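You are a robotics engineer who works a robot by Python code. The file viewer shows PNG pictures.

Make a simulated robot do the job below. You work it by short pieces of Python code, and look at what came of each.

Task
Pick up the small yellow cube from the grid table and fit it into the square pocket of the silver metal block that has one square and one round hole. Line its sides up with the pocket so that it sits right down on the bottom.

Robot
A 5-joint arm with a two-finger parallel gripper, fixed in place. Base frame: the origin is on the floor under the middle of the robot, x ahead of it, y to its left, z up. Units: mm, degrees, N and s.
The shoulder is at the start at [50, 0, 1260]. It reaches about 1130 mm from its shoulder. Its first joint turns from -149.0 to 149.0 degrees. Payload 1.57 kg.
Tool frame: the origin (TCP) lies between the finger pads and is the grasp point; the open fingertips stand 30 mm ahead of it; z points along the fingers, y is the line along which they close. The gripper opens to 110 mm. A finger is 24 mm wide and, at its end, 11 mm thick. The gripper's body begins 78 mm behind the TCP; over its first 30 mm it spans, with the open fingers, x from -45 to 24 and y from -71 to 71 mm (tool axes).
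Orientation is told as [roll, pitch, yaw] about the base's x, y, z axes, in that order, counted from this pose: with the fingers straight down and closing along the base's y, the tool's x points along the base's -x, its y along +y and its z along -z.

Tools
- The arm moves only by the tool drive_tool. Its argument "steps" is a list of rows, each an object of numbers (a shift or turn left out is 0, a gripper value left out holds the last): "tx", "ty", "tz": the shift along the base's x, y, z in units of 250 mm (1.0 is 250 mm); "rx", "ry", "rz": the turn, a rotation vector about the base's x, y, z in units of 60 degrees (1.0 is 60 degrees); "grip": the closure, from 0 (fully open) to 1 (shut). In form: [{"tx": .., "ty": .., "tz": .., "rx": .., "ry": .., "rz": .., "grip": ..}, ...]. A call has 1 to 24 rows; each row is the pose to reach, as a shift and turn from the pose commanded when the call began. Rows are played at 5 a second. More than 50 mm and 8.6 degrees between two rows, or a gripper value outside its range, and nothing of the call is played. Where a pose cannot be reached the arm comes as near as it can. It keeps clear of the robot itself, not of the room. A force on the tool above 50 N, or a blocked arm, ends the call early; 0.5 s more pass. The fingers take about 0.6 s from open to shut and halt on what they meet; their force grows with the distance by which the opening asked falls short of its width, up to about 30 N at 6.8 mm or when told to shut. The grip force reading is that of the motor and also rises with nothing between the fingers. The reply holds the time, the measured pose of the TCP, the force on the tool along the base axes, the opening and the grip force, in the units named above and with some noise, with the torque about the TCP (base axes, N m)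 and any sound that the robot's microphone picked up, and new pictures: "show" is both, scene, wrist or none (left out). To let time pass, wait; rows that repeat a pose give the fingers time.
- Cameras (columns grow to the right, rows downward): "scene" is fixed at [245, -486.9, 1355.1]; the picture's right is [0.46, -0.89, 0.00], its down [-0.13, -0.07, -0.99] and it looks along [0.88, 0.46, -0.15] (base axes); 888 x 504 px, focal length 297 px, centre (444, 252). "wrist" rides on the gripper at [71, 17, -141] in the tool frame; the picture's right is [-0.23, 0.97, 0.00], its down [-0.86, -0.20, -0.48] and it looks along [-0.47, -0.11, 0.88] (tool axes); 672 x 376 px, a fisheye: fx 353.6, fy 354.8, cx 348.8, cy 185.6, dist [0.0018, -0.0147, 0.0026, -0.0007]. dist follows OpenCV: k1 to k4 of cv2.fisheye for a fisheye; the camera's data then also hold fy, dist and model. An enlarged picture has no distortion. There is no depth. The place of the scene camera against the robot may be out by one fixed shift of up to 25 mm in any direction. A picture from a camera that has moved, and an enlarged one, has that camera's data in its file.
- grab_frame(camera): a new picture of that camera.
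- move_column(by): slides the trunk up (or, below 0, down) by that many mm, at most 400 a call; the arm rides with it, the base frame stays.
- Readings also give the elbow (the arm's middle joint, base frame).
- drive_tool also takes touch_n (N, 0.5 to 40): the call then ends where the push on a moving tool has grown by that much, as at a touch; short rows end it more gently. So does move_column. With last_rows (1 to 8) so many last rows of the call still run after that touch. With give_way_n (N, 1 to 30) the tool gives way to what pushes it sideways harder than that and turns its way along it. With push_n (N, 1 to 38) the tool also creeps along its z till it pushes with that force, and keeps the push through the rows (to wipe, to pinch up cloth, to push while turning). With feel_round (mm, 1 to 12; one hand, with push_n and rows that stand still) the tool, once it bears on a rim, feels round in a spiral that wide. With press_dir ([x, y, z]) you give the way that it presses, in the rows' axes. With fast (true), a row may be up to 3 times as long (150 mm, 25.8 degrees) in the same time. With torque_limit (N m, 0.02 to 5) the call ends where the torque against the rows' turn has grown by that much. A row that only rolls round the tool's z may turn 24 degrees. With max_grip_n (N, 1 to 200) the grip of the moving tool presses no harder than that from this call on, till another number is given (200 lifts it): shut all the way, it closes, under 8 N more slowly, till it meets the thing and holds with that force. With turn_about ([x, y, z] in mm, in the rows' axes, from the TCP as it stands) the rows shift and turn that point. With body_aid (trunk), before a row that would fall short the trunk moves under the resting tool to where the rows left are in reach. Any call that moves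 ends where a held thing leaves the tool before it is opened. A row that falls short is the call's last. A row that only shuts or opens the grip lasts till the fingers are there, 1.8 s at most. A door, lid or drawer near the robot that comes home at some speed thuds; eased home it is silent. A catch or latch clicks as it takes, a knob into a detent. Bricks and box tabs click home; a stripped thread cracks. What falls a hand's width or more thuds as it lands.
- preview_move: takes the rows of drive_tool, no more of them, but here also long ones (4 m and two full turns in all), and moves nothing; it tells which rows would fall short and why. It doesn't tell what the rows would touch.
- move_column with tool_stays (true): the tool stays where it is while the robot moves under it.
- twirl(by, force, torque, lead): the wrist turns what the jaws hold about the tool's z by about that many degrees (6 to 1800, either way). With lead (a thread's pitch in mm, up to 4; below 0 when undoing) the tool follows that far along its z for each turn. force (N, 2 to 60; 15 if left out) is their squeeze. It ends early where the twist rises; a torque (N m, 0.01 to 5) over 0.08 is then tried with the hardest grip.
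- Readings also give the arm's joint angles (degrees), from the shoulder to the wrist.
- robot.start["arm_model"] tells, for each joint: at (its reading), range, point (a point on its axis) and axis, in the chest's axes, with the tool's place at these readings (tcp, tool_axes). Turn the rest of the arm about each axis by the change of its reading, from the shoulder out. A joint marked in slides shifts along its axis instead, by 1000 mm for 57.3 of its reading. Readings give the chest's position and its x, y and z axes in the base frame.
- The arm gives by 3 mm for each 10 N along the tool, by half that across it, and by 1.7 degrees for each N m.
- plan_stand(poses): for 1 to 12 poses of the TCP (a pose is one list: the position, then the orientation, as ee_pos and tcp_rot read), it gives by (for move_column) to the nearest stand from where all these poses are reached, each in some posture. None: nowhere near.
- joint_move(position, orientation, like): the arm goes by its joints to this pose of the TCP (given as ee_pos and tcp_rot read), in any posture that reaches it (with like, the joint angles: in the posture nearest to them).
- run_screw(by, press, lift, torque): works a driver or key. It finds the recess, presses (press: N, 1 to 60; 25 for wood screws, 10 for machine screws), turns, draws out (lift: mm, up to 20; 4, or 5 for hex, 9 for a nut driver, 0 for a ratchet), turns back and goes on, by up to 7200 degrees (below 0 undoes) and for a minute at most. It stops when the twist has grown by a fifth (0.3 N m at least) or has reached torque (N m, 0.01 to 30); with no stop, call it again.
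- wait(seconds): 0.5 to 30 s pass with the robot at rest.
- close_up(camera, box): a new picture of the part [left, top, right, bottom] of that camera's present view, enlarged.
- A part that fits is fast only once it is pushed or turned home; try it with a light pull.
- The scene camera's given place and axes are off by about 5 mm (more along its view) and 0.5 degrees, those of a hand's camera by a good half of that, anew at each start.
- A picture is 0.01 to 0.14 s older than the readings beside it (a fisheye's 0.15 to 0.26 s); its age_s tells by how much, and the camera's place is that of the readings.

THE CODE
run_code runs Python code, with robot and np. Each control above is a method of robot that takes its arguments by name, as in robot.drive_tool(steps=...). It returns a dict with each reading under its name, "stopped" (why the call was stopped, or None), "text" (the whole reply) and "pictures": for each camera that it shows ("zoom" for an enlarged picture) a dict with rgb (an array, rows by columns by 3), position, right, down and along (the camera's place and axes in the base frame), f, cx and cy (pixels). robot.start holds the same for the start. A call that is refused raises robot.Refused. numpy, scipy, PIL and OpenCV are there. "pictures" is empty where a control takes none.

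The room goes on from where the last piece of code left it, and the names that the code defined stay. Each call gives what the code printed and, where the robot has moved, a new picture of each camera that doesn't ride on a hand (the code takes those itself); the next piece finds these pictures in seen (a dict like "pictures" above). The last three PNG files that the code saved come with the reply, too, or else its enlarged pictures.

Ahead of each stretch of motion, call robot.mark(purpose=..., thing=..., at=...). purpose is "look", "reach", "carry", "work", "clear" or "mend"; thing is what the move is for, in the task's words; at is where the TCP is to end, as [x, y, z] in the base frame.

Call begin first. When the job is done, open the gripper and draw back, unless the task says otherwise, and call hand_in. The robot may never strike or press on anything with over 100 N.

Request:
begin()

```text
The code runs in /workdir/runs/start0.
time_s: 0.0
ee_pos: [545.6, 299.9, 1022.3]
tcp_rot: [0.0, 0.0, 0.0]
contact_force: [0.2, -0.2, 0.3]
wrist_torque: [0.0, -0.02, -0.01]
grip_width: 110.0
grip_force: 0.0
joint angles: [-31.2, 0.0, 0.0, 3.4, 0.0, -90.0, 31.2]
elbow: [459.8, 248.0, 1260.7]
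trunk travel left (down, up): [-755.0, 215.0]
chest position: [0.9, -0.3, 1259.4]
chest axes: [[1.0, 0.0, 0.0], [0.0, 1.0, 0.0], [0.0, 0.0, 1.0]]
at 0 s; pictures: scene
```

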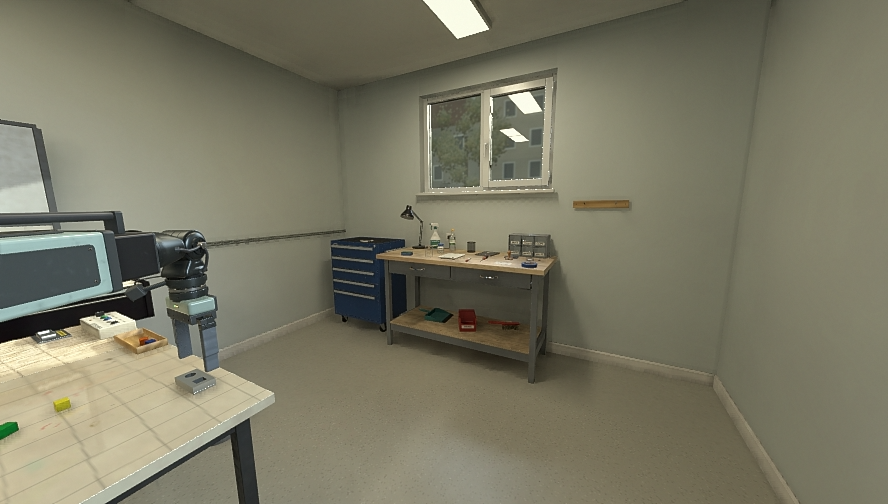

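```python
import pprint
from PIL import Image
s=robot.start
for k,v in s.items():
    if k!='pictures': print(k, v)
print({k:v for k,v in s['pictures']['scene'].items() if k!='rgb'})
w=robot.grab_frame(camera='wrist')
print(w['text'])
print({k:v for k,v in w['pictures']['wrist'].items() if k!='rgb'})
Image.fromarray(w['pictures']['wrist']['rgb']).save('w0.png')
z=robot.close_up(camera='scene',box=[0,300,300,470])
Image.fromarray(z['pictures']['zoom']['rgb']).save('z0.png')
print({k:v for k,v in z['pictures']['zoom'].items() if k!='rgb'})
z1=robot.close_up(camera='scene',box=[160,355,240,405])
Image.fromarray(z1['pictures']['zoom']['rgb']).save('z1.png')
```

```text
stopped None
text time_s: 0.0
ee_pos: [545.6, 299.9, 1022.3]
tcp_rot: [0.0, 0.0, 0.0]
contact_force: [0.2, -0.2, 0.3]
wrist_torque: [0.0, -0.02, -0.01]
grip_width: 110.0
grip_force: 0.0
joint angles: [-31.2, 0.0, 0.0, 3.4, 0.0, -90.0, 31.2]
elbow: [459.8, 248.0, 1260.7]
trunk travel left (down, up): [-755.0, 215.0]
chest position: [0.9, -0.3, 1259.4]
chest axes: [[1.0, 0.0, 0.0], [0.0, 1.0, 0.0], [0.0, 0.0, 1.0]]
time_s 0.0
ee_pos [545.6, 299.9, 1022.3]
tcp_rot [0.0, 0.0, 0.0]
contact_force [0.2, -0.2, 0.3]
wrist_torque [0.0, -0.02, -0.01]
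grip_width 110.0
grip_force 0.0
joint angles [-31.2, 0.0, 0.0, 3.4, 0.0, -90.0, 31.2]
elbow [459.8, 248.0, 1260.7]
trunk travel left (down, up) [-755.0, 215.0]
chest position [0.9, -0.3, 1259.4]
chest axes [[1.0, 0.0, 0.0], [0.0, 1.0, 0.0], [0.0, 0.0, 1.0]]
arm_model {'at': [-31.25, 0.01, 0.0, 3.36, 0.01, -89.99, 31.24], 'range': [[-147.0, 147.0], [0.0, 0.0], [0.0, 0.0], [0.0, 22.0], [-164.0, 164.0], [-115.0, 115.0], [-172.0, 172.0]], 'point': [[50.0, 0.0, -109.8], [50.0, -0.1, 0.2], [391.9, 207.4, 0.2], [459.1, 248.2, 0.2], [459.1, 248.2, 0.2], [544.6, 300.1, 0.2], [544.6, 300.1, -64.8]], 'axis': [[0.0, 0.0, -1.0], [0.0, 0.0, 0.0], [0.0, 0.0, 0.0], [0.8549, 0.5187, 0.0001], [0.8549, 0.5187, 0.0001], [0.5187, -0.8549, -0.0001], [0.0001, 0.0002, -1.0]], 'slides': [False, False, False, True, False, False, False], 'tcp': [544.7, 300.1, -237.8], 'tool_axes': [[-1.0, -0.0001, -0.0001], [-0.0001, 1.0, 0.0002], [0.0001, 0.0002, -1.0]]}
{'position': array([ 245. , -486.9, 1355.1]), 'right': array([ 0.4642, -0.8858,  0.    ]), 'down': array([-0.1345, -0.0705, -0.9884]), 'along': array([ 0.8755,  0.4588, -0.1518]), 'f': 297.3, 'cx': 444.0, 'cy': 252.0, 'age_s': 0.033}
taken
{'position': array([ 474.3,  317.1, 1163.5]), 'right': array([ 0.2269,  0.974 , -0.0019]), 'down': array([ 0.8552, -0.1983,  0.4788]), 'along': array([ 0.4659, -0.1102, -0.8779]), 'f': 353.6, 'cx': 348.8, 'cy': 185.6, 'fy': 354.8, 'dist': array([ 0.0018, -0.0147,  0.0026, -0.0007]), 'model': 'fisheye', 'age_s': 0.241}
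{'position': array([ 245. , -486.9, 1355.1]), 'right': array([ 0.4642, -0.8858,  0.    ]), 'down': array([-0.1345, -0.0705, -0.9884]), 'along': array([ 0.8755,  0.4588, -0.1518]), 'f': 880.0, 'cx': 1314.2, 'cy': -141.7, 'age_s': 0.033}
at 0 s; pictures: w0.png, z0.png, z1.png
```

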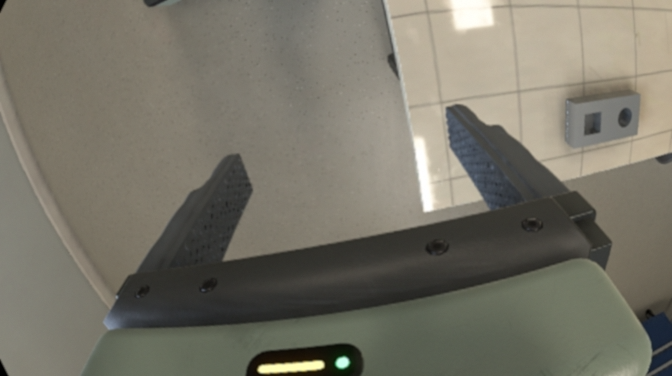

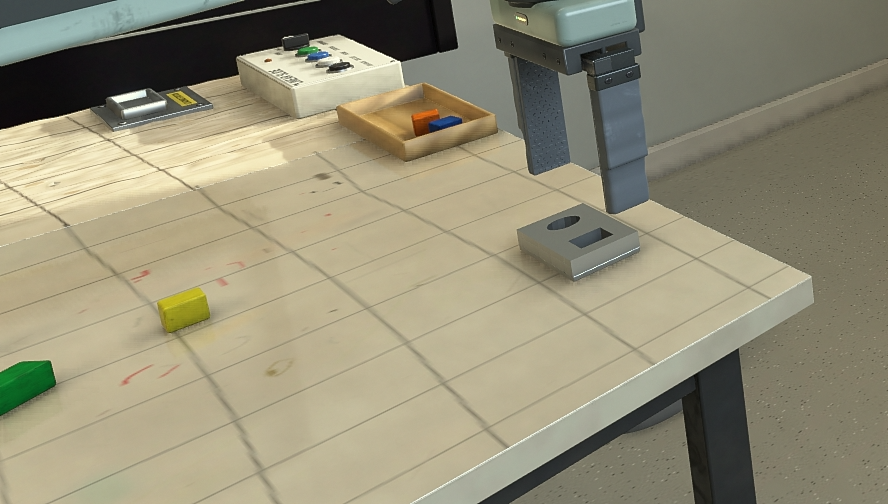

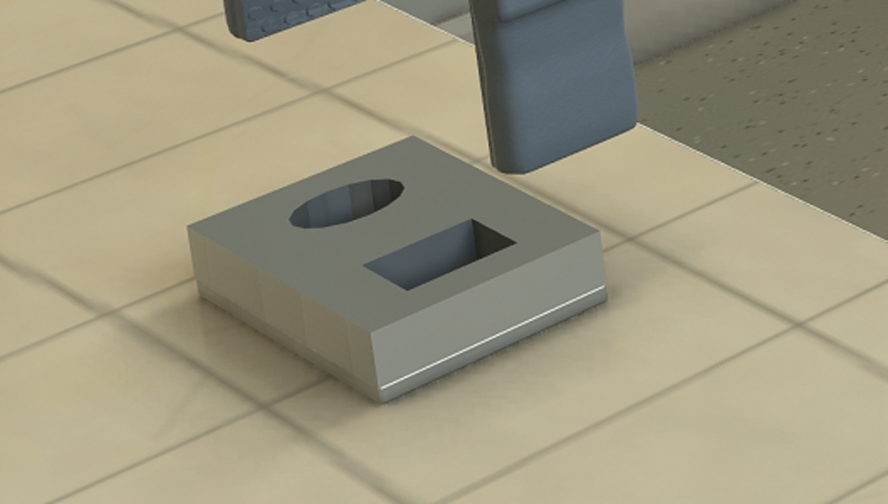

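```python
def meta(p): return {k:v for k,v in p.items() if k!='rgb'}
zb_s=z1['pictures']['zoom']; print(meta(zb_s))
r=robot.close_up(camera='wrist',box=[545,75,660,165]); zb_w=r['pictures']['zoom']; print(meta(zb_w), zb_w['rgb'].shape)
Image.fromarray(zb_w['rgb']).save('a.png')
r=robot.close_up(camera='scene',box=[35,388,91,420]); zc_s=r['pictures']['zoom']; print(meta(zc_s), zc_s['rgb'].shape)
Image.fromarray(zc_s['rgb']).save('b.png')
r=robot.close_up(camera='scene',box=[0,370,236,504]); zz=r['pictures']['zoom']; print(meta(zz))
Image.fromarray(zz['rgb']).save('c.png')
```

```text
{'position': array([ 245. , -486.9, 1355.1]), 'right': array([ 0.4642, -0.8858,  0.    ]), 'down': array([-0.1345, -0.0705, -0.9884]), 'along': array([ 0.8755,  0.4588, -0.1518]), 'f': 2996.7, 'cx': 2903.5, 'cy': -1038.2, 'age_s': 0.033}
{'position': array([ 474.3,  317.1, 1163.5]), 'right': array([ 0.2269,  0.974 , -0.0019]), 'down': array([ 0.8552, -0.1983,  0.4788]), 'along': array([ 0.4659, -0.1102, -0.8779]), 'f': 996.8, 'cx': -619.2, 'cy': 596.8, 'age_s': 0.241} (672, 672, 3)
{'position': array([ 245. , -486.9, 1355.1]), 'right': array([ 0.4642, -0.8858,  0.    ]), 'down': array([-0.1345, -0.0705, -0.9884]), 'along': array([ 0.8755,  0.4588, -0.1518]), 'f': 4682.3, 'cx': 6444.8, 'cy': -2142.0, 'age_s': 0.033} (504, 888, 3)
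{'position': array([ 245. , -486.9, 1355.1]), 'right': array([ 0.4642, -0.8858,  0.    ]), 'down': array([-0.1345, -0.0705, -0.9884]), 'along': array([ 0.8755,  0.4588, -0.1518]), 'f': 1118.2, 'cx': 1670.0, 'cy': -443.8, 'age_s': 0.033}
at 0 s; pictures: a.png, b.png, c.png
```

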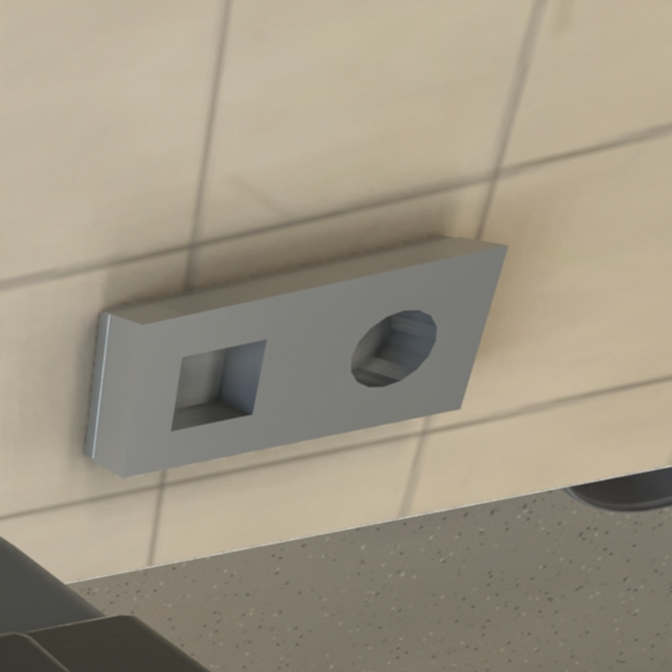

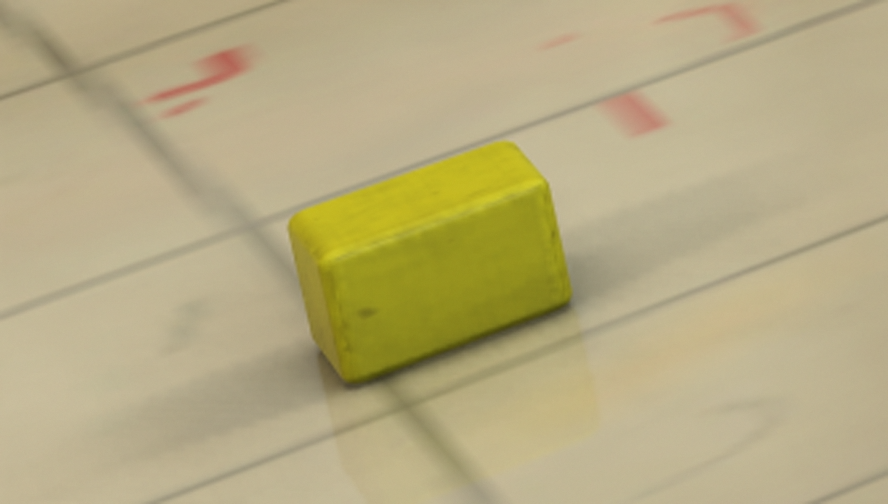

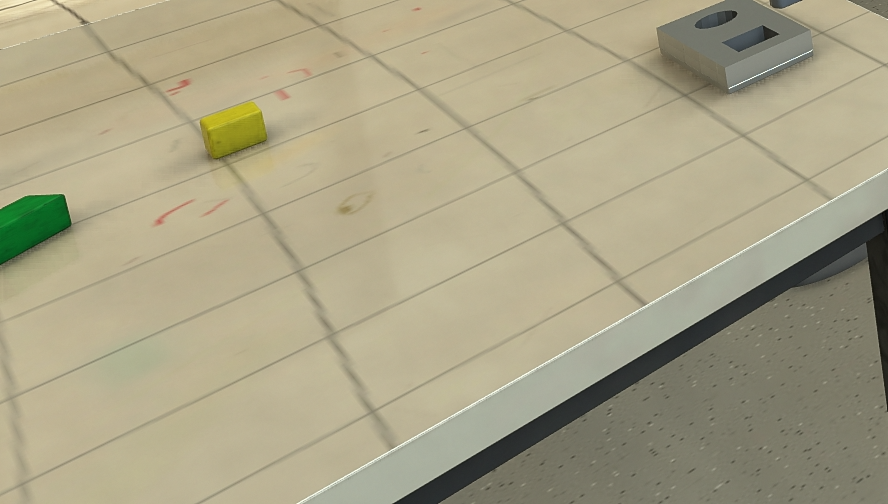

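```python
import cv2
np.set_printoptions(precision=2,suppress=True)
def ray(p,u,v):
    if p.get('model')=='fisheye':
        K=np.array([[p['f'],0,p['cx']],[0,p['fy'],p['cy']],[0,0,1]])
        x,y=cv2.fisheye.undistortPoints(np.array([[[u,v]]],float),K,np.array(p['dist'],float))[0,0]
    else:
        x=(u-p['cx'])/p['f']; y=(v-p['cy'])/p['f']
    d=x*np.array(p['right'])+y*np.array(p['down'])+np.array(p['along'])
    return np.array(p['position'],float), d/np.linalg.norm(d)
def tri(rays):
    A=np.zeros((3,3));b=np.zeros(3)
    for o,d in rays:
        M=np.eye(3)-np.outer(d,d);A+=M;b+=M@o
    X=np.linalg.solve(A,b)
    return X,[np.linalg.norm(np.cross(X-o,d)) for o,d in rays]
def onz(p,u,v,z):
    o,d=ray(p,u,v); return o+d*(z-o[2])/d[2]
def proj(p,X):
    X=np.array(X,float)-p['position']
    x,y,z=X@p['right'],X@p['down'],X@p['along']
    if p.get('model')=='fisheye':
        r=np.hypot(x,y);th=np.arctan2(r,z);k=p['dist']
        td=th*(1+k[0]*th**2+k[1]*th**4+k[2]*th**6+k[3]*th**8)
        return np.stack([p['cx']+p['f']*td*x/r,p['cy']+p['fy']*td*y/r],-1)
    return np.stack([p['cx']+p['f']*x/z,p['cy']+p['f']*y/z],-1)
S=[(188,226),(413,136),(600,232),(371,332),(363,265),(473,218),(517,243),(407,290),(381,403),(608,298)]
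W=[(508,246),(461,408),(125,477),(143,324),(267,339),(252,414),(171,431),(182,357),(101,312),(85,455)]
P=[]
for a,b in zip(S,W):
    X,e=tri([ray(zb_s,*a),ray(zb_w,*b)]);P.append(X);print(X,np.array(e))
P=np.array(P)
for i in (0,4):
    for j in range(4):
        d=P[i+(j+1)%4]-P[i+j]; print(np.linalg.norm(d),np.degrees(np.arctan2(d[1],d[0])))
zt=P[8:,2].mean()
for uv in [(346,386),(574,302),(312,338)]:
    print(onz(zc_s,*uv,zt))
for h in (25,30):
  print(h,[onz(zc_s,*uv,zt+h) for uv in [(326,258),(549,178),(510,138),(286,215)]])
```

```text
[612.38 657.9  826.42] [2.54 2.54]
[671.05 661.59 823.8 ] [3.91 3.91]
[674.04 552.93 819.24] [3.61 3.61]
[614.06 549.51 822.33] [2.78 2.78]
[628.97 590.85 823.04] [3.03 3.03]
[657.3  591.62 822.24] [3.65 3.65]
[657.58 565.18 821.42] [3.34 3.34]
[628.92 563.73 822.9 ] [2.9 2.9]
[614.77 549.91 799.38] [2.25 2.25]
[673.11 551.22 797.89] [3.7 3.7]
58.84580319162398 3.600257889762728
108.79790139187516 -88.42099648316307
60.16087559887272 -176.73464276194042
108.48165614346955 90.8896221537623
28.345548179354022 1.5476309583523498
26.45271239232525 -89.38875627790277
28.73894367119811 -177.10741268214068
27.12208807482118 89.87687272685923
[405.95 791.34 798.63]
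[431.07 790.39 798.63]
[406.72 816.42 798.63]
25 [array([406.39, 788.62, 823.63]), array([430.86, 788.25, 823.63]), array([431.06, 811.96, 823.63]), array([406.41, 813.18, 823.63])]
30 [array([404.87, 776.62, 828.63]), array([429.11, 776.25, 828.63]), array([429.31, 799.74, 828.63]), array([404.9 , 800.95, 828.63])]
at 0 s; pictures: none, as the robot has not moved
```

```python
def rows_to(d,rz=0,n=1,grip=None):
    return [dict(tx=d[0]/250*i/n,ty=d[1]/250*i/n,tz=d[2]/250*i/n,rz=rz/60*i/n) for i in range(1,n+1)]
cur=np.array(s['ee_pos'])
for tgt,rz in [([419,802,1022],0),([419,802,900],0),([419,802,835],0),([419,802,835],90),([643,578,840],0)]:
    r=robot.preview_move(steps=rows_to(np.array(tgt)-cur,rz,8)); print(tgt,rz,r['text'],'\n')
print(robot.plan_stand(poses=[[419,802,835,0,0,0],[643,578,840,0,0,0]]))
print(robot.plan_stand(poses=[[419,802,835,0,0,0],[419,802,900,0,0,0],[643,578,840,0,0,0]]))
```

```text
[419, 802, 1022] 0 would fall short: row 8 (row 8: the arm is stretched; short by 11.0 mm and 0.0 degrees; another posture of the arm reaches the last pose; with body_aid the robot looks for a place from which the rows are in reach) 

[419, 802, 900] 0 would fall short: row 1, 2, 3, 4, 5, 6, 7, 8 (row 1: the arm can't take that pose from this posture; short by 56.0 mm and 0.0 degrees; no clear posture reaches the last pose from here; with body_aid the robot looks for a place from which the rows are in reach) 

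[419, 802, 835] 0 would fall short: row 1, 2, 3, 4, 5, 6, 7, 8 (row 1: the arm can't take that pose from this posture; short by 65.0 mm and 0.0 degrees; no clear posture reaches the last pose from here; with body_aid the robot looks for a place from which the rows are in reach) 

[419, 802, 835] 90 would fall short: row 1, 2, 3, 4, 5, 6, 7, 8 (row 1: the arm can't take that pose from this posture; short by 65.0 mm and 11.0 degrees; no clear posture reaches the last pose from here; with body_aid the robot looks for a place from which the rows are in reach) 

[643, 578, 840] 0 would fall short: row 1, 2, 3, 4, 5, 6, 7, 8 (row 1: the arm can't take that pose from this posture; short by 41.0 mm and 0.0 degrees; no clear posture reaches the last pose from here; with body_aid the robot looks for a place from which the rows are in reach) 

{'stopped': None, 'text': 'by: None', 'by': None, 'pictures': {}}
{'stopped': None, 'text': 'by: None', 'by': None, 'pictures': {}}
at 0 s; pictures: scene
```

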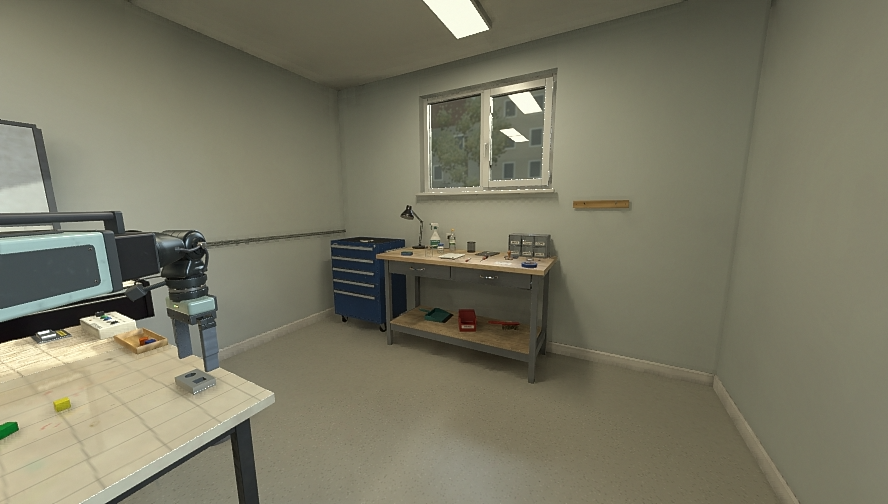

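```python
for dz in (-2,-5,-10,-20,-30,-40,-60,10,30):
    r=robot.preview_move(steps=rows_to([0,0,dz],0,1)); print(dz,r['text'])
for R in (840,860,870,875,880,885,890,900,910):
    a=np.arctan2(802,369); t=np.array([50+R*np.cos(a),R*np.sin(a),1022.3])
    r=robot.preview_move(steps=rows_to(t-cur,0,16)); print(R,t,r['text'])
    print('   ',robot.plan_stand(poses=[[t[0],t[1],835,0,0,0]])['by'],robot.plan_stand(poses=[[t[0],t[1],1022.3,0,0,0]])['by'])
print(robot.plan_stand(poses=[[643,578,840,0,0,0]]))
```

```text
-2 every row is in reach
-5 would fall short: row 1 (row 1: the arm can't take that pose from this posture; short by 5.0 mm and 0.0 degrees; no clear posture reaches the last pose from here; with body_aid the robot looks for a place from which the rows are in reach)
-10 would fall short: row 1 (row 1: the arm can't take that pose from this posture; short by 10.0 mm and 0.0 degrees; no clear posture reaches the last pose from here; with body_aid the robot looks for a place from which the rows are in reach)
-20 would fall short: row 1 (row 1: the arm can't take that pose from this posture; short by 20.0 mm and 0.0 degrees; no clear posture reaches the last pose from here; with body_aid the robot looks for a place from which the rows are in reach)
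-30 would fall short: row 1 (row 1: the arm can't take that pose from this posture; short by 29.0 mm and 0.0 degrees; no clear posture reaches the last pose from here; with body_aid the robot looks for a place from which the rows are in reach)
-40 would fall short: row 1 (row 1: the arm can't take that pose from this posture; short by 39.0 mm and 0.0 degrees; no clear posture reaches the last pose from here; with body_aid the robot looks for a place from which the rows are in reach)
-60 would fall short: row 1 (row 1: the arm can't take that pose from this posture; short by 59.0 mm and 0.0 degrees; no clear posture reaches the last pose from here; with body_aid the robot looks for a place from which the rows are in reach)
10 would fall short: row 1 (row 1: the arm can't take that pose from this posture; short by 10.0 mm and 0.0 degrees; no clear posture reaches the last pose from here; with body_aid the robot looks for a place from which the rows are in reach)
30 would fall short: row 1 (row 1: the arm can't take that pose from this posture; short by 31.0 mm and 0.0 degrees; no clear posture reaches the last pose from here; with body_aid the robot looks for a place from which the rows are in reach)
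840 [ 401.1  763.1 1022.3] would fall short: row 16 (row 16: the arm can't take that pose from this posture; short by 20.0 mm and 0.0 degrees; another posture of the arm reaches the last pose; with body_aid the robot looks for a place from which the rows are in reach)
    None 0.0
860 [ 409.46  781.27 1022.3 ] would fall short: row 16 (row 16: the arm can't take that pose from this posture; short by 21.0 mm and 0.0 degrees; another posture of the arm reaches the last pose; with body_aid the robot looks for a place from which the rows are in reach)
    None None
870 [ 413.64  790.36 1022.3 ] would fall short: row 16 (row 16: the arm can't take that pose from this posture; short by 21.0 mm and 0.0 degrees; another posture of the arm reaches the last pose; with body_aid the robot looks for a place from which the rows are in reach)
    None None
875 [ 415.73  794.9  1022.3 ] would fall short: row 16 (row 16: the arm can't take that pose from this posture; short by 21.0 mm and 0.0 degrees; another posture of the arm reaches the last pose; with body_aid the robot looks for a place from which the rows are in reach)
    None None
880 [ 417.82  799.44 1022.3 ] would fall short: row 16 (row 16: the arm is stretched; short by 21.0 mm and 0.0 degrees; another posture of the arm reaches the last pose; with body_aid the robot looks for a place from which the rows are in reach)
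    None None
885 [ 419.91  803.98 1022.3 ] would fall short: row 16 (row 16: the arm is stretched; short by 22.0 mm and 0.0 degrees; another posture of the arm reaches the last pose; with body_aid the robot looks for a place from which the rows are in reach)
    None None
890 [ 422.    808.53 1022.3 ] would fall short: row 16 (row 16: the arm is stretched; short by 22.0 mm and 0.0 degrees; another posture of the arm reaches the last pose; with body_aid the robot looks for a place from which the rows are in reach)
    None None
900 [ 426.18  817.61 1022.3 ] would fall short: row 16 (row 16: the arm is stretched; short by 22.0 mm and 0.0 degrees; no clear posture reaches the last pose from here; with body_aid the robot looks for a place from which the rows are in reach)
    None None
910 [ 430.36  826.7  1022.3 ] would fall short: row 16 (row 16: joint 2 at its end (1 is at the shoulder); short by 22.0 mm and 0.0 degrees; no clear posture reaches the last pose from here; with body_aid the robot looks for a place from which the rows are in reach)
    None None
{'stopped': None, 'text': 'by: None', 'by': None, 'pictures': {}}
at 0 s; pictures: scene
```

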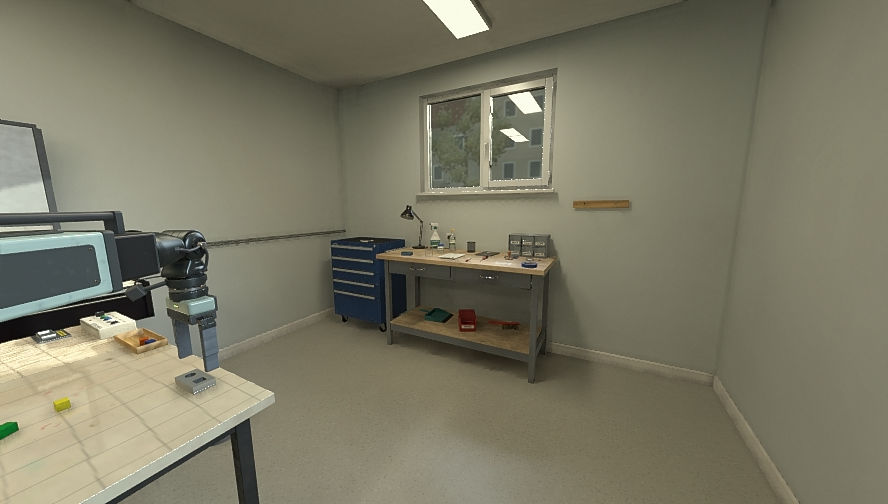

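```python
for R in (700,840,885,900,910):
    a=np.arctan2(802,369); t=np.array([50+R*np.cos(a),R*np.sin(a),1022.3])
    for n,m in ((16,0),(16,3),(24,0),(1,0)):
        rr=rows_to(t-cur,0,n); rr+= [rr[-1]]*m
        r=robot.preview_move(steps=rr); print(R,n,m,r['text'][:150])
for z in (822,832,842,847,872,922,972):
    print(z,robot.plan_stand(poses=[[643,578,z,0,0,0]])['by'])
print(r.keys())
```

```text
700 16 0 would fall short: row 16 (row 16: the arm can't take that pose from this posture; short by 13.0 mm and 0.0 degrees; another posture of the arm reaches
700 16 3 would fall short: row 16 (row 16: the arm can't take that pose from this posture; short by 13.0 mm and 0.0 degrees; another posture of the arm reaches
700 24 0 every row is in reach
700 1 0 every row is in reach
840 16 0 would fall short: row 16 (row 16: the arm can't take that pose from this posture; short by 20.0 mm and 0.0 degrees; another posture of the arm reaches
840 16 3 would fall short: row 16 (row 16: the arm can't take that pose from this posture; short by 20.0 mm and 0.0 degrees; another posture of the arm reaches
840 24 0 every row is in reach
840 1 0 every row is in reach
885 16 0 would fall short: row 16 (row 16: the arm is stretched; short by 22.0 mm and 0.0 degrees; another posture of the arm reaches the last pose; with body_
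885 16 3 would fall short: row 16, 17 (row 16: the arm is stretched; short by 22.0 mm and 0.0 degrees; another posture of the arm reaches the last pose; with b
885 24 0 every row is in reach
885 1 0 every row is in reach
900 16 0 would fall short: row 16 (row 16: the arm is stretched; short by 22.0 mm and 0.0 degrees; no clear posture reaches the last pose from here; with body_
900 16 3 would fall short: row 16, 17, 18, 19 (row 16: the arm is stretched; short by 22.0 mm and 0.0 degrees; no clear posture reaches the last pose from here
900 24 0 would fall short: row 16 (row 16: the arm can't take that pose from this posture; short by 11.0 mm and 0.0 degrees; no clear posture reaches the last 
900 1 0 every row is in reach
910 16 0 would fall short: row 16 (row 16: joint 2 at its end (1 is at the shoulder); short by 22.0 mm and 0.0 degrees; no clear posture reaches the last pose 
910 16 3 would fall short: row 16, 17, 18, 19 (row 16: joint 2 at its end (1 is at the shoulder); short by 22.0 mm and 0.0 degrees; no clear posture reaches th
910 24 0 would fall short: row 16, 24 (row 16: the arm can't take that pose from this posture; short by 11.0 mm and 0.0 degrees; no clear posture reaches the l
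910 1 0 would fall short: row 1 (row 1: joint 2 at its end (1 is at the shoulder); short by 14.0 mm and 0.0 degrees; no clear posture reaches the last pose fr
822 -200.0
832 None
842 None
847 None
872 None
922 -100.0
972 None
dict_keys(['stopped', 'text', 'would fall short', 'pictures'])
at 0 s; pictures: scene
```

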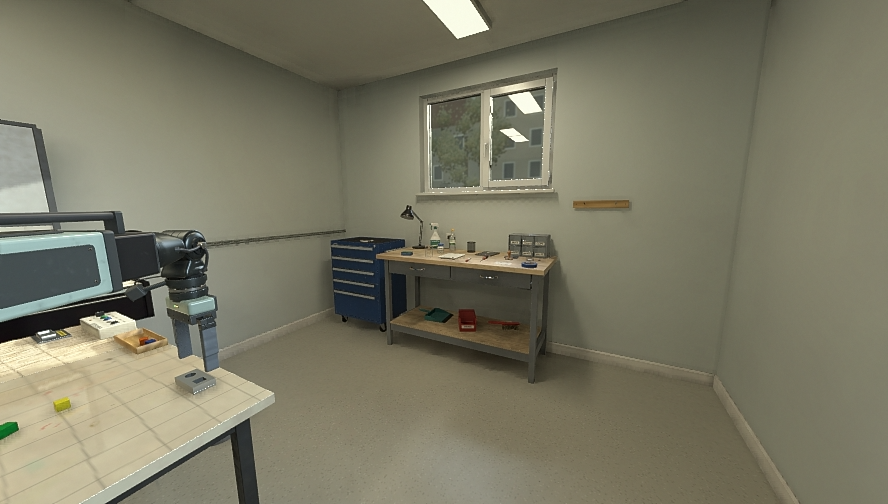

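```python
w0=w['pictures']['wrist']
def prof(n):
    if n<=2: return np.arange(1,n+1)/n
    k=max(1,n//4); v=np.minimum(1,np.minimum(np.arange(1,n+1),np.arange(n,0,-1))/(k+1)); return np.cumsum(v)/v.sum()
def mk(d,rz=0,n=8,g0=None,g1=None):
    out=[]
    for a in prof(n):
        r=dict(tx=float(d[0]/250*a),ty=float(d[1]/250*a),tz=float(d[2]/250*a),rz=float(rz/60*a))
        if g1 is not None: r['grip']=float(g0+(g1-g0)*a)
        out.append(r)
    return out
tgt=np.array([419,800,1022.3])
rr=mk(tgt-cur,0,15,0,0.5)
pv=robot.preview_move(steps=rr); print(pv['text'])
if 'every row' in pv['text']:
    robot.mark(purpose='reach',thing='small yellow cube',at=[419,800,843])
    r=robot.drive_tool(steps=rr); print(r['text'])
    w1=robot.grab_frame(camera='wrist')['pictures']['wrist']; print(meta(w1))
    Image.fromarray(w1['rgb']).resize((1344,752),Image.LANCZOS).save('w1.png')
```

```text
would fall short: row 9, 10, 11, 12, 13, 14 (row 9: the arm can't take that pose from this posture; short by 22.0 mm and 0.0 degrees; another posture of the arm reaches the last pose; with body_aid the robot looks for a place from which the rows are in reach)
at 0 s; pictures: scene
```

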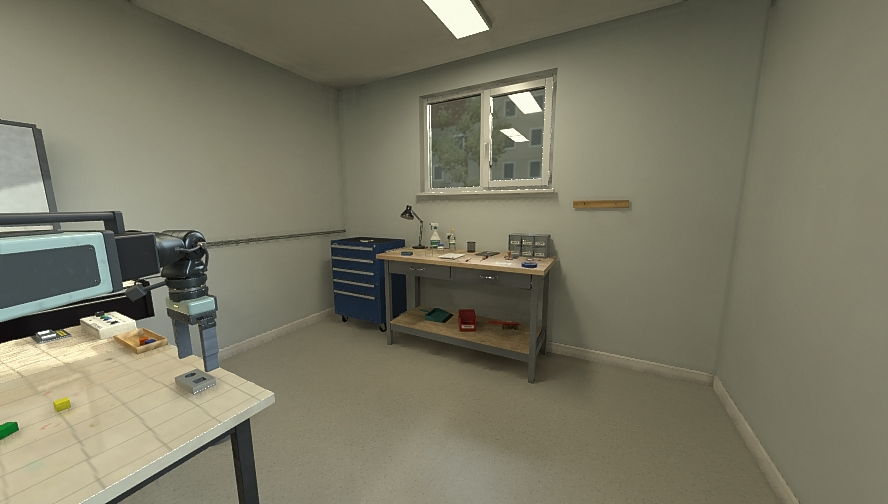

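```python
def polar_rows(p0,p1,n,rz=0,g0=None,g1=None,pr=None):
    def pol(p): return np.hypot(p[0]-50,p[1]),np.arctan2(p[1],p[0]-50)
    r0,a0=pol(p0);r1,a1=pol(p1);out=[]
    for a in (prof(n) if pr is None else pr):
        R=r0+(r1-r0)*a;A=a0+(a1-a0)*a
        r=dict(tx=float((50+R*np.cos(A)-p0[0])/250),ty=float((R*np.sin(A)-p0[1])/250),rz=float(rz/60*a))
        if g1 is not None: r['grip']=float(g0+(g1-g0)*a)
        out.append(r)
    return out
v=np.ones(24);v[[0,-1]]=0.5
done=False
for rr in (polar_rows(cur,tgt,24,0,0,0.5),polar_rows(cur,tgt,24,0,0,0.5,np.cumsum(v)/v.sum()),polar_rows(cur,tgt,24,0,0,0.5,np.arange(1,25)/24)):
    pv=robot.preview_move(steps=rr); print(pv['text'])
    if 'every row' in pv['text']:
        robot.mark(purpose='reach',thing='small yellow cube',at=[419,800,1022])
        r=robot.drive_tool(steps=rr); print(r['text'])
        w1=robot.grab_frame(camera='wrist')['pictures']['wrist']; print(meta(w1))
        Image.fromarray(w1['rgb']).resize((1344,752),Image.LANCZOS).save('w1.png')
        break
```

```text
every row is in reach
time_s: 5.4
ee_pos: [417.2, 801.1, 1021.4]
tcp_rot: [0.1, 0.2, -0.1]
contact_force: [-0.9, 0.4, -0.7]
wrist_torque: [-0.02, 0.01, -0.02]
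grip_width: 55.7
grip_force: 0.1
joint angles: [-65.3, 0.0, 0.0, 20.7, 0.2, -90.0, 65.4]
elbow: [377.5, 708.3, 1260.1]
joints allow a turn about the tool's z of: [100.0, -230.0]
trunk travel left (down, up): [-755.0, 215.0]
chest position: [0.9, -0.3, 1259.4]
chest axes: [[1.0, 0.0, 0.0], [0.0, 1.0, 0.0], [0.0, 0.0, 1.0]]
{'position': array([ 347.6,  819.1, 1163.1]), 'right': array([ 0.23,  0.97, -0.  ]), 'down': array([ 0.86, -0.2 ,  0.47]), 'along': array([ 0.46, -0.11, -0.88]), 'f': 353.6, 'cx': 348.8, 'cy': 185.6, 'fy': 354.8, 'dist': array([ 0.  , -0.01,  0.  , -0.  ]), 'model': 'fisheye', 'age_s': 0.245}
at 5 s; pictures: scene, w1.png
```

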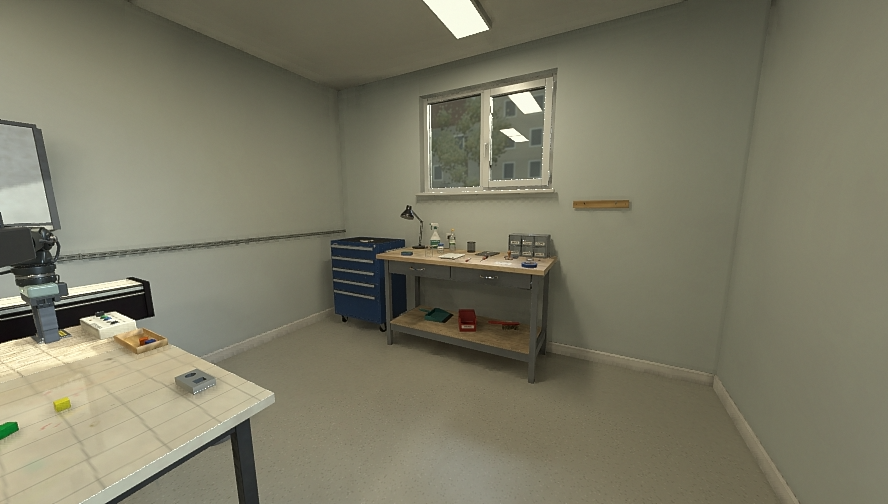

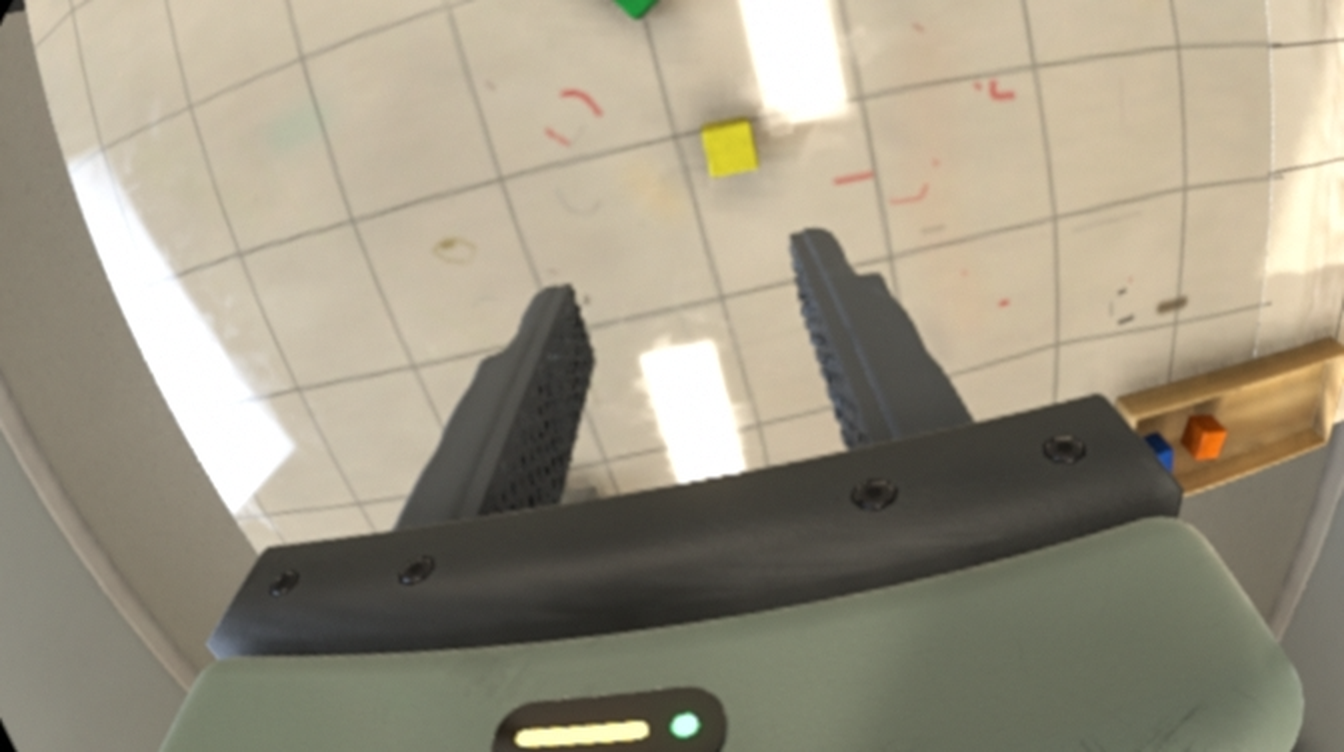

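```python
r1=r
c1=robot.close_up(camera='wrist',box=[325,34,405,114])['pictures']['zoom']; print(meta(c1))
Image.fromarray(c1['rgb']).save('a.png')
f1=robot.close_up(camera='wrist',box=[230,70,470,270])['pictures']['zoom']; print(meta(f1))
Image.fromarray(f1['rgb']).save('b.png')
f1s=robot.close_up(camera='scene',box=[5,300,95,350])['pictures']['zoom']; print(meta(f1s))
Image.fromarray(f1s['rgb']).save('c.png')
print(onz(w1,365,74,824))
```

```text
{'position': array([ 347.6,  819.1, 1163.1]), 'right': array([ 0.23,  0.97, -0.  ]), 'down': array([ 0.86, -0.2 ,  0.47]), 'along': array([ 0.46, -0.11, -0.88]), 'f': 2506.8, 'cx': 211.5, 'cy': 1168.6, 'age_s': 0.245}
{'position': array([ 347.6,  819.1, 1163.1]), 'right': array([ 0.23,  0.97, -0.  ]), 'down': array([ 0.86, -0.2 ,  0.47]), 'along': array([ 0.46, -0.11, -0.88]), 'f': 916.0, 'cx': 332.1, 'cy': 381.5, 'age_s': 0.245}
{'position': array([ 245. , -486.9, 1355.1]), 'right': array([ 0.46, -0.89,  0.  ]), 'down': array([-0.13, -0.07, -0.99]), 'along': array([ 0.88,  0.46, -0.15]), 'f': 2933.3, 'cx': 4331.5, 'cy': -468.3, 'age_s': 0.037}
[410.89 820.02 824.  ]
at 5 s; pictures: a.png, b.png, c.png
```

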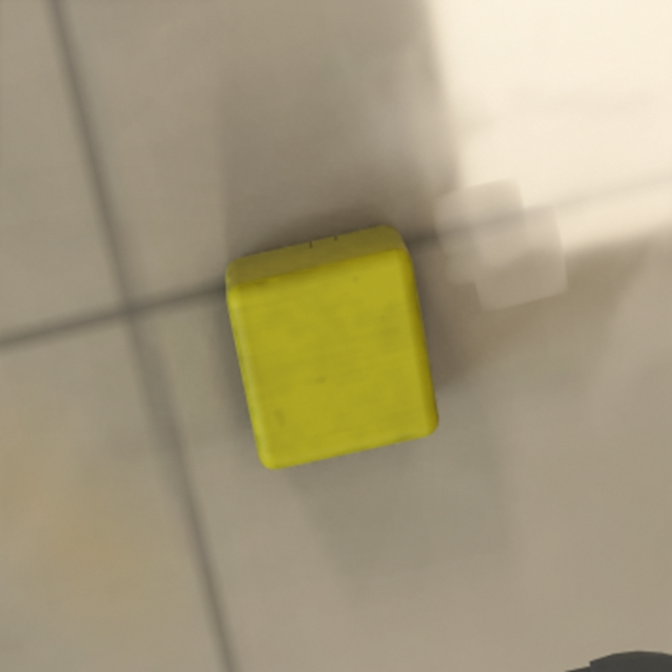

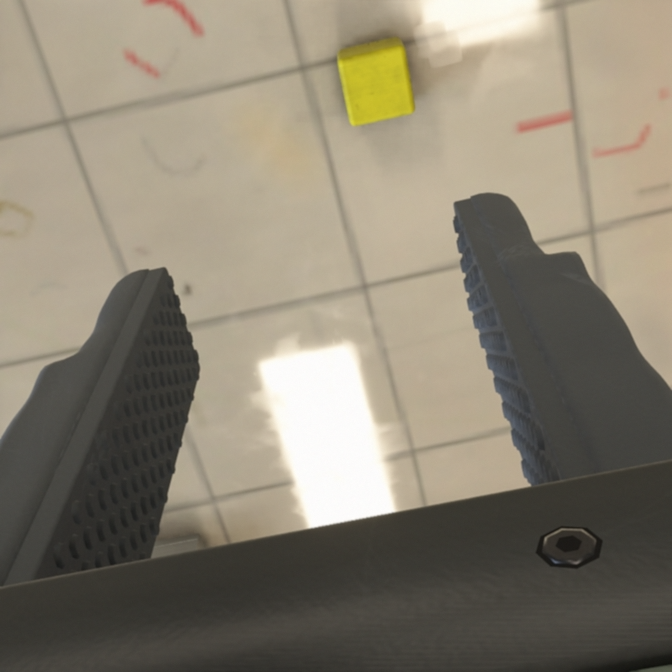

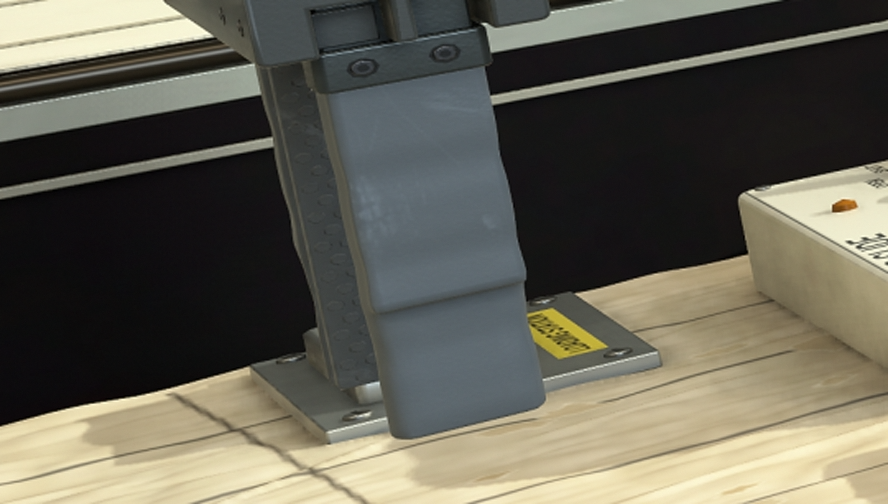

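```python
for z in (820,825,830):
    Q=np.array([onz(c1,*uv,z) for uv in [(225,290),(409,248),(441,432),(264,473)]])
    print(z,Q.mean(0),[ (round(np.linalg.norm(Q[(j+1)%4]-Q[j]),1), round(np.degrees(np.arctan2(*(Q[(j+1)%4]-Q[j])[[1,0]])),1)) for j in range(4)])
def rect(p,z,x0,x1,y0,y1,res):
    xs=np.arange(x0,x1,res);ys=np.arange(y0,y1,res)
    X,Y=np.meshgrid(xs,ys,indexing='ij')
    uv=proj(p,np.stack([X,Y,np.full_like(X,z,dtype=float)],-1)).astype(np.float32)
    return cv2.remap(np.ascontiguousarray(p['rgb']),uv[...,0],uv[...,1],cv2.INTER_CUBIC)
A=rect(w0,800,300,750,350,900,0.5);B=rect(w1,800,300,750,350,900,0.5)
Image.fromarray(A).save('a.png');Image.fromarray(B).save('b.png')
# fingers
ee=np.array(r1['ee_pos'])
for sx in (-12,12):
    print(sx,proj(f1s,ee+[sx,-27.85-11,-30]),proj(f1,ee+[sx,-27.85,-30]),proj(f1,ee+[sx,27.85,-30]))
```

```text
820 [413.01 820.33 820.  ] [(np.float64(24.4), np.float64(89.1)), (np.float64(24.0), np.float64(-0.8)), (np.float64(24.3), np.float64(-90.3)), (np.float64(24.2), np.float64(179.5))]
825 [412.06 820.31 825.  ] [(np.float64(24.1), np.float64(89.1)), (np.float64(23.6), np.float64(-0.8)), (np.float64(24.0), np.float64(-90.3)), (np.float64(23.9), np.float64(179.5))]
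830 [411.11 820.29 830.  ] [(np.float64(23.7), np.float64(89.1)), (np.float64(23.3), np.float64(-0.8)), (np.float64(23.6), np.float64(-90.3)), (np.float64(23.5), np.float64(179.5))]
-12 [392.32 485.34] [174.69 267.16] [450.44 205.19]
12 [538.54 447.97] [209.62 370.92] [470.22 315.96]
at 5 s; pictures: a.png, b.png
```

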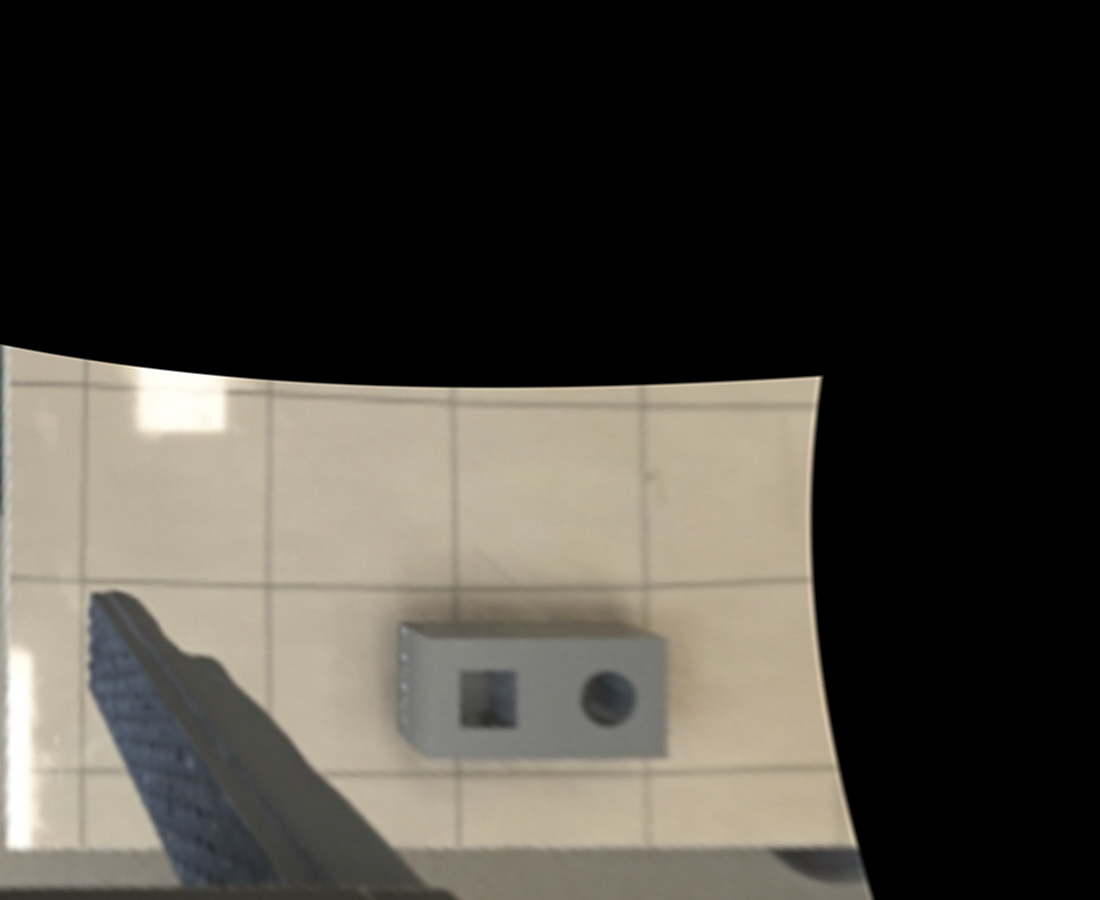

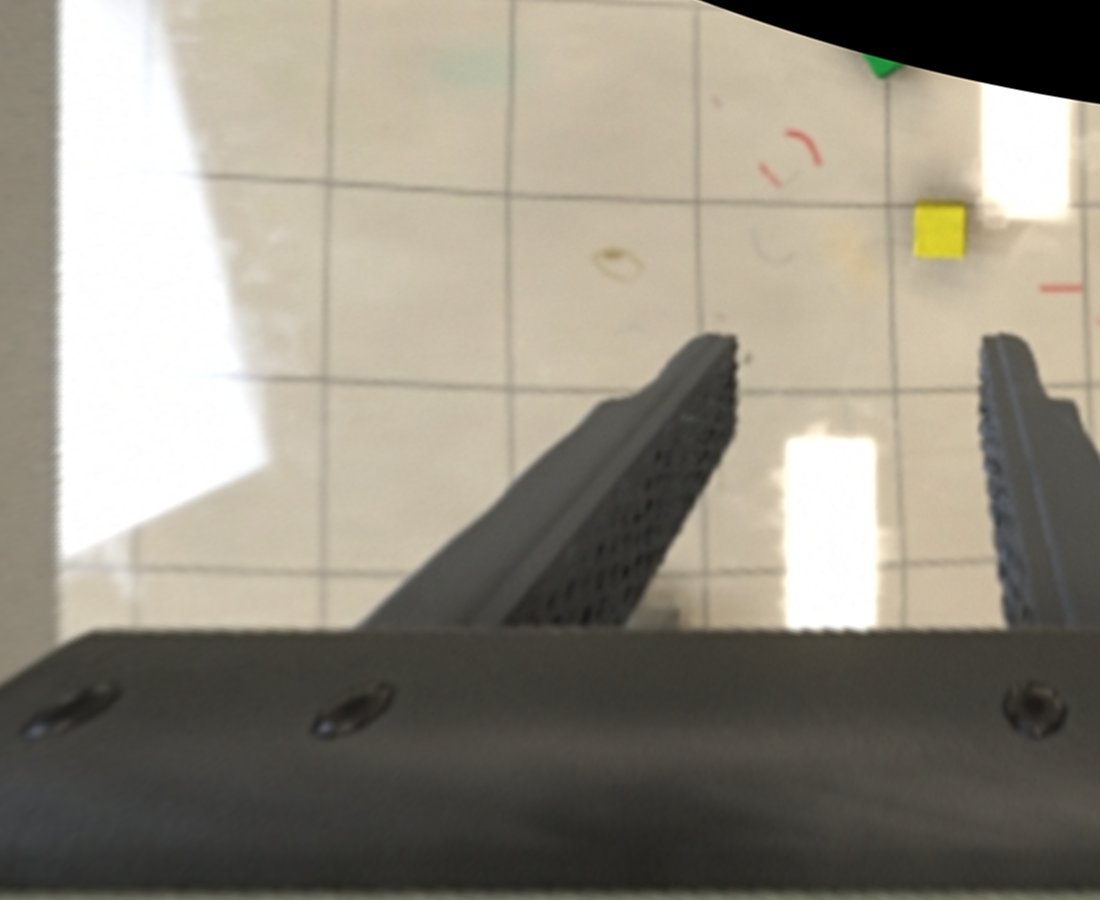

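```python
robot.mark(purpose='reach',thing='small yellow cube',at=[416,820,824])
r=robot.move_column(by=-155); print(r['text']); r2=r
w2=robot.grab_frame(camera='wrist')['pictures']['wrist']; print(meta(w2))
Image.fromarray(w2['rgb']).resize((1344,752),Image.LANCZOS).save('w1.png')
u,v=proj(w2,[416,820,800])
c2=robot.close_up(camera='wrist',box=[int(u-50),int(v-50),int(u+50),int(v+50)])['pictures']['zoom']; print(meta(c2))
Image.fromarray(c2['rgb']).save('a.png')
s2=robot.close_up(camera='scene',box=[15,368,107,420])['pictures']['zoom']; print(meta(s2))
Image.fromarray(s2['rgb']).save('c.png')
```

```text
time_s: 7.7
ee_pos: [415.4, 800.0, 867.7]
tcp_rot: [0.0, 0.2, -0.1]
contact_force: [1.2, -0.2, -0.1]
wrist_torque: [0.01, 0.01, 0.05]
grip_width: 55.7
grip_force: 0.0
joint angles: [-65.3, 0.0, 0.0, 20.7, 0.2, -90.0, 65.5]
elbow: [374.8, 711.8, 1105.7]
trunk travel left (down, up): [-600.0, 370.0]
chest position: [-0.6, 0.2, 1105.6]
chest axes: [[1.0, 0.0, 0.0], [0.0, 1.0, -0.0001], [0.0, 0.0001, 1.0]]
{'position': array([ 346.4,  818.7, 1007.8]), 'right': array([ 0.23,  0.97, -0.  ]), 'down': array([ 0.86, -0.2 ,  0.48]), 'along': array([ 0.46, -0.11, -0.88]), 'f': 353.6, 'cx': 348.8, 'cy': 185.6, 'fy': 354.8, 'dist': array([ 0.  , -0.01,  0.  , -0.  ]), 'model': 'fisheye', 'age_s': 0.236}
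{'position': array([ 346.4,  818.7, 1007.8]), 'right': array([ 0.23,  0.97, -0.  ]), 'down': array([ 0.86, -0.2 ,  0.48]), 'along': array([ 0.46, -0.11, -0.88]), 'f': 2245.0, 'cx': 152.8, 'cy': 771.2, 'age_s': 0.236}
{'position': array([ 245. , -486.9, 1355.1]), 'right': array([ 0.46, -0.89,  0.  ]), 'down': array([-0.13, -0.07, -0.99]), 'along': array([ 0.88,  0.46, -0.15]), 'f': 2869.5, 'cx': 4140.8, 'cy': -1118.6, 'age_s': 0.029}
at 8 s; pictures: scene, w1.png, a.png, c.png
```

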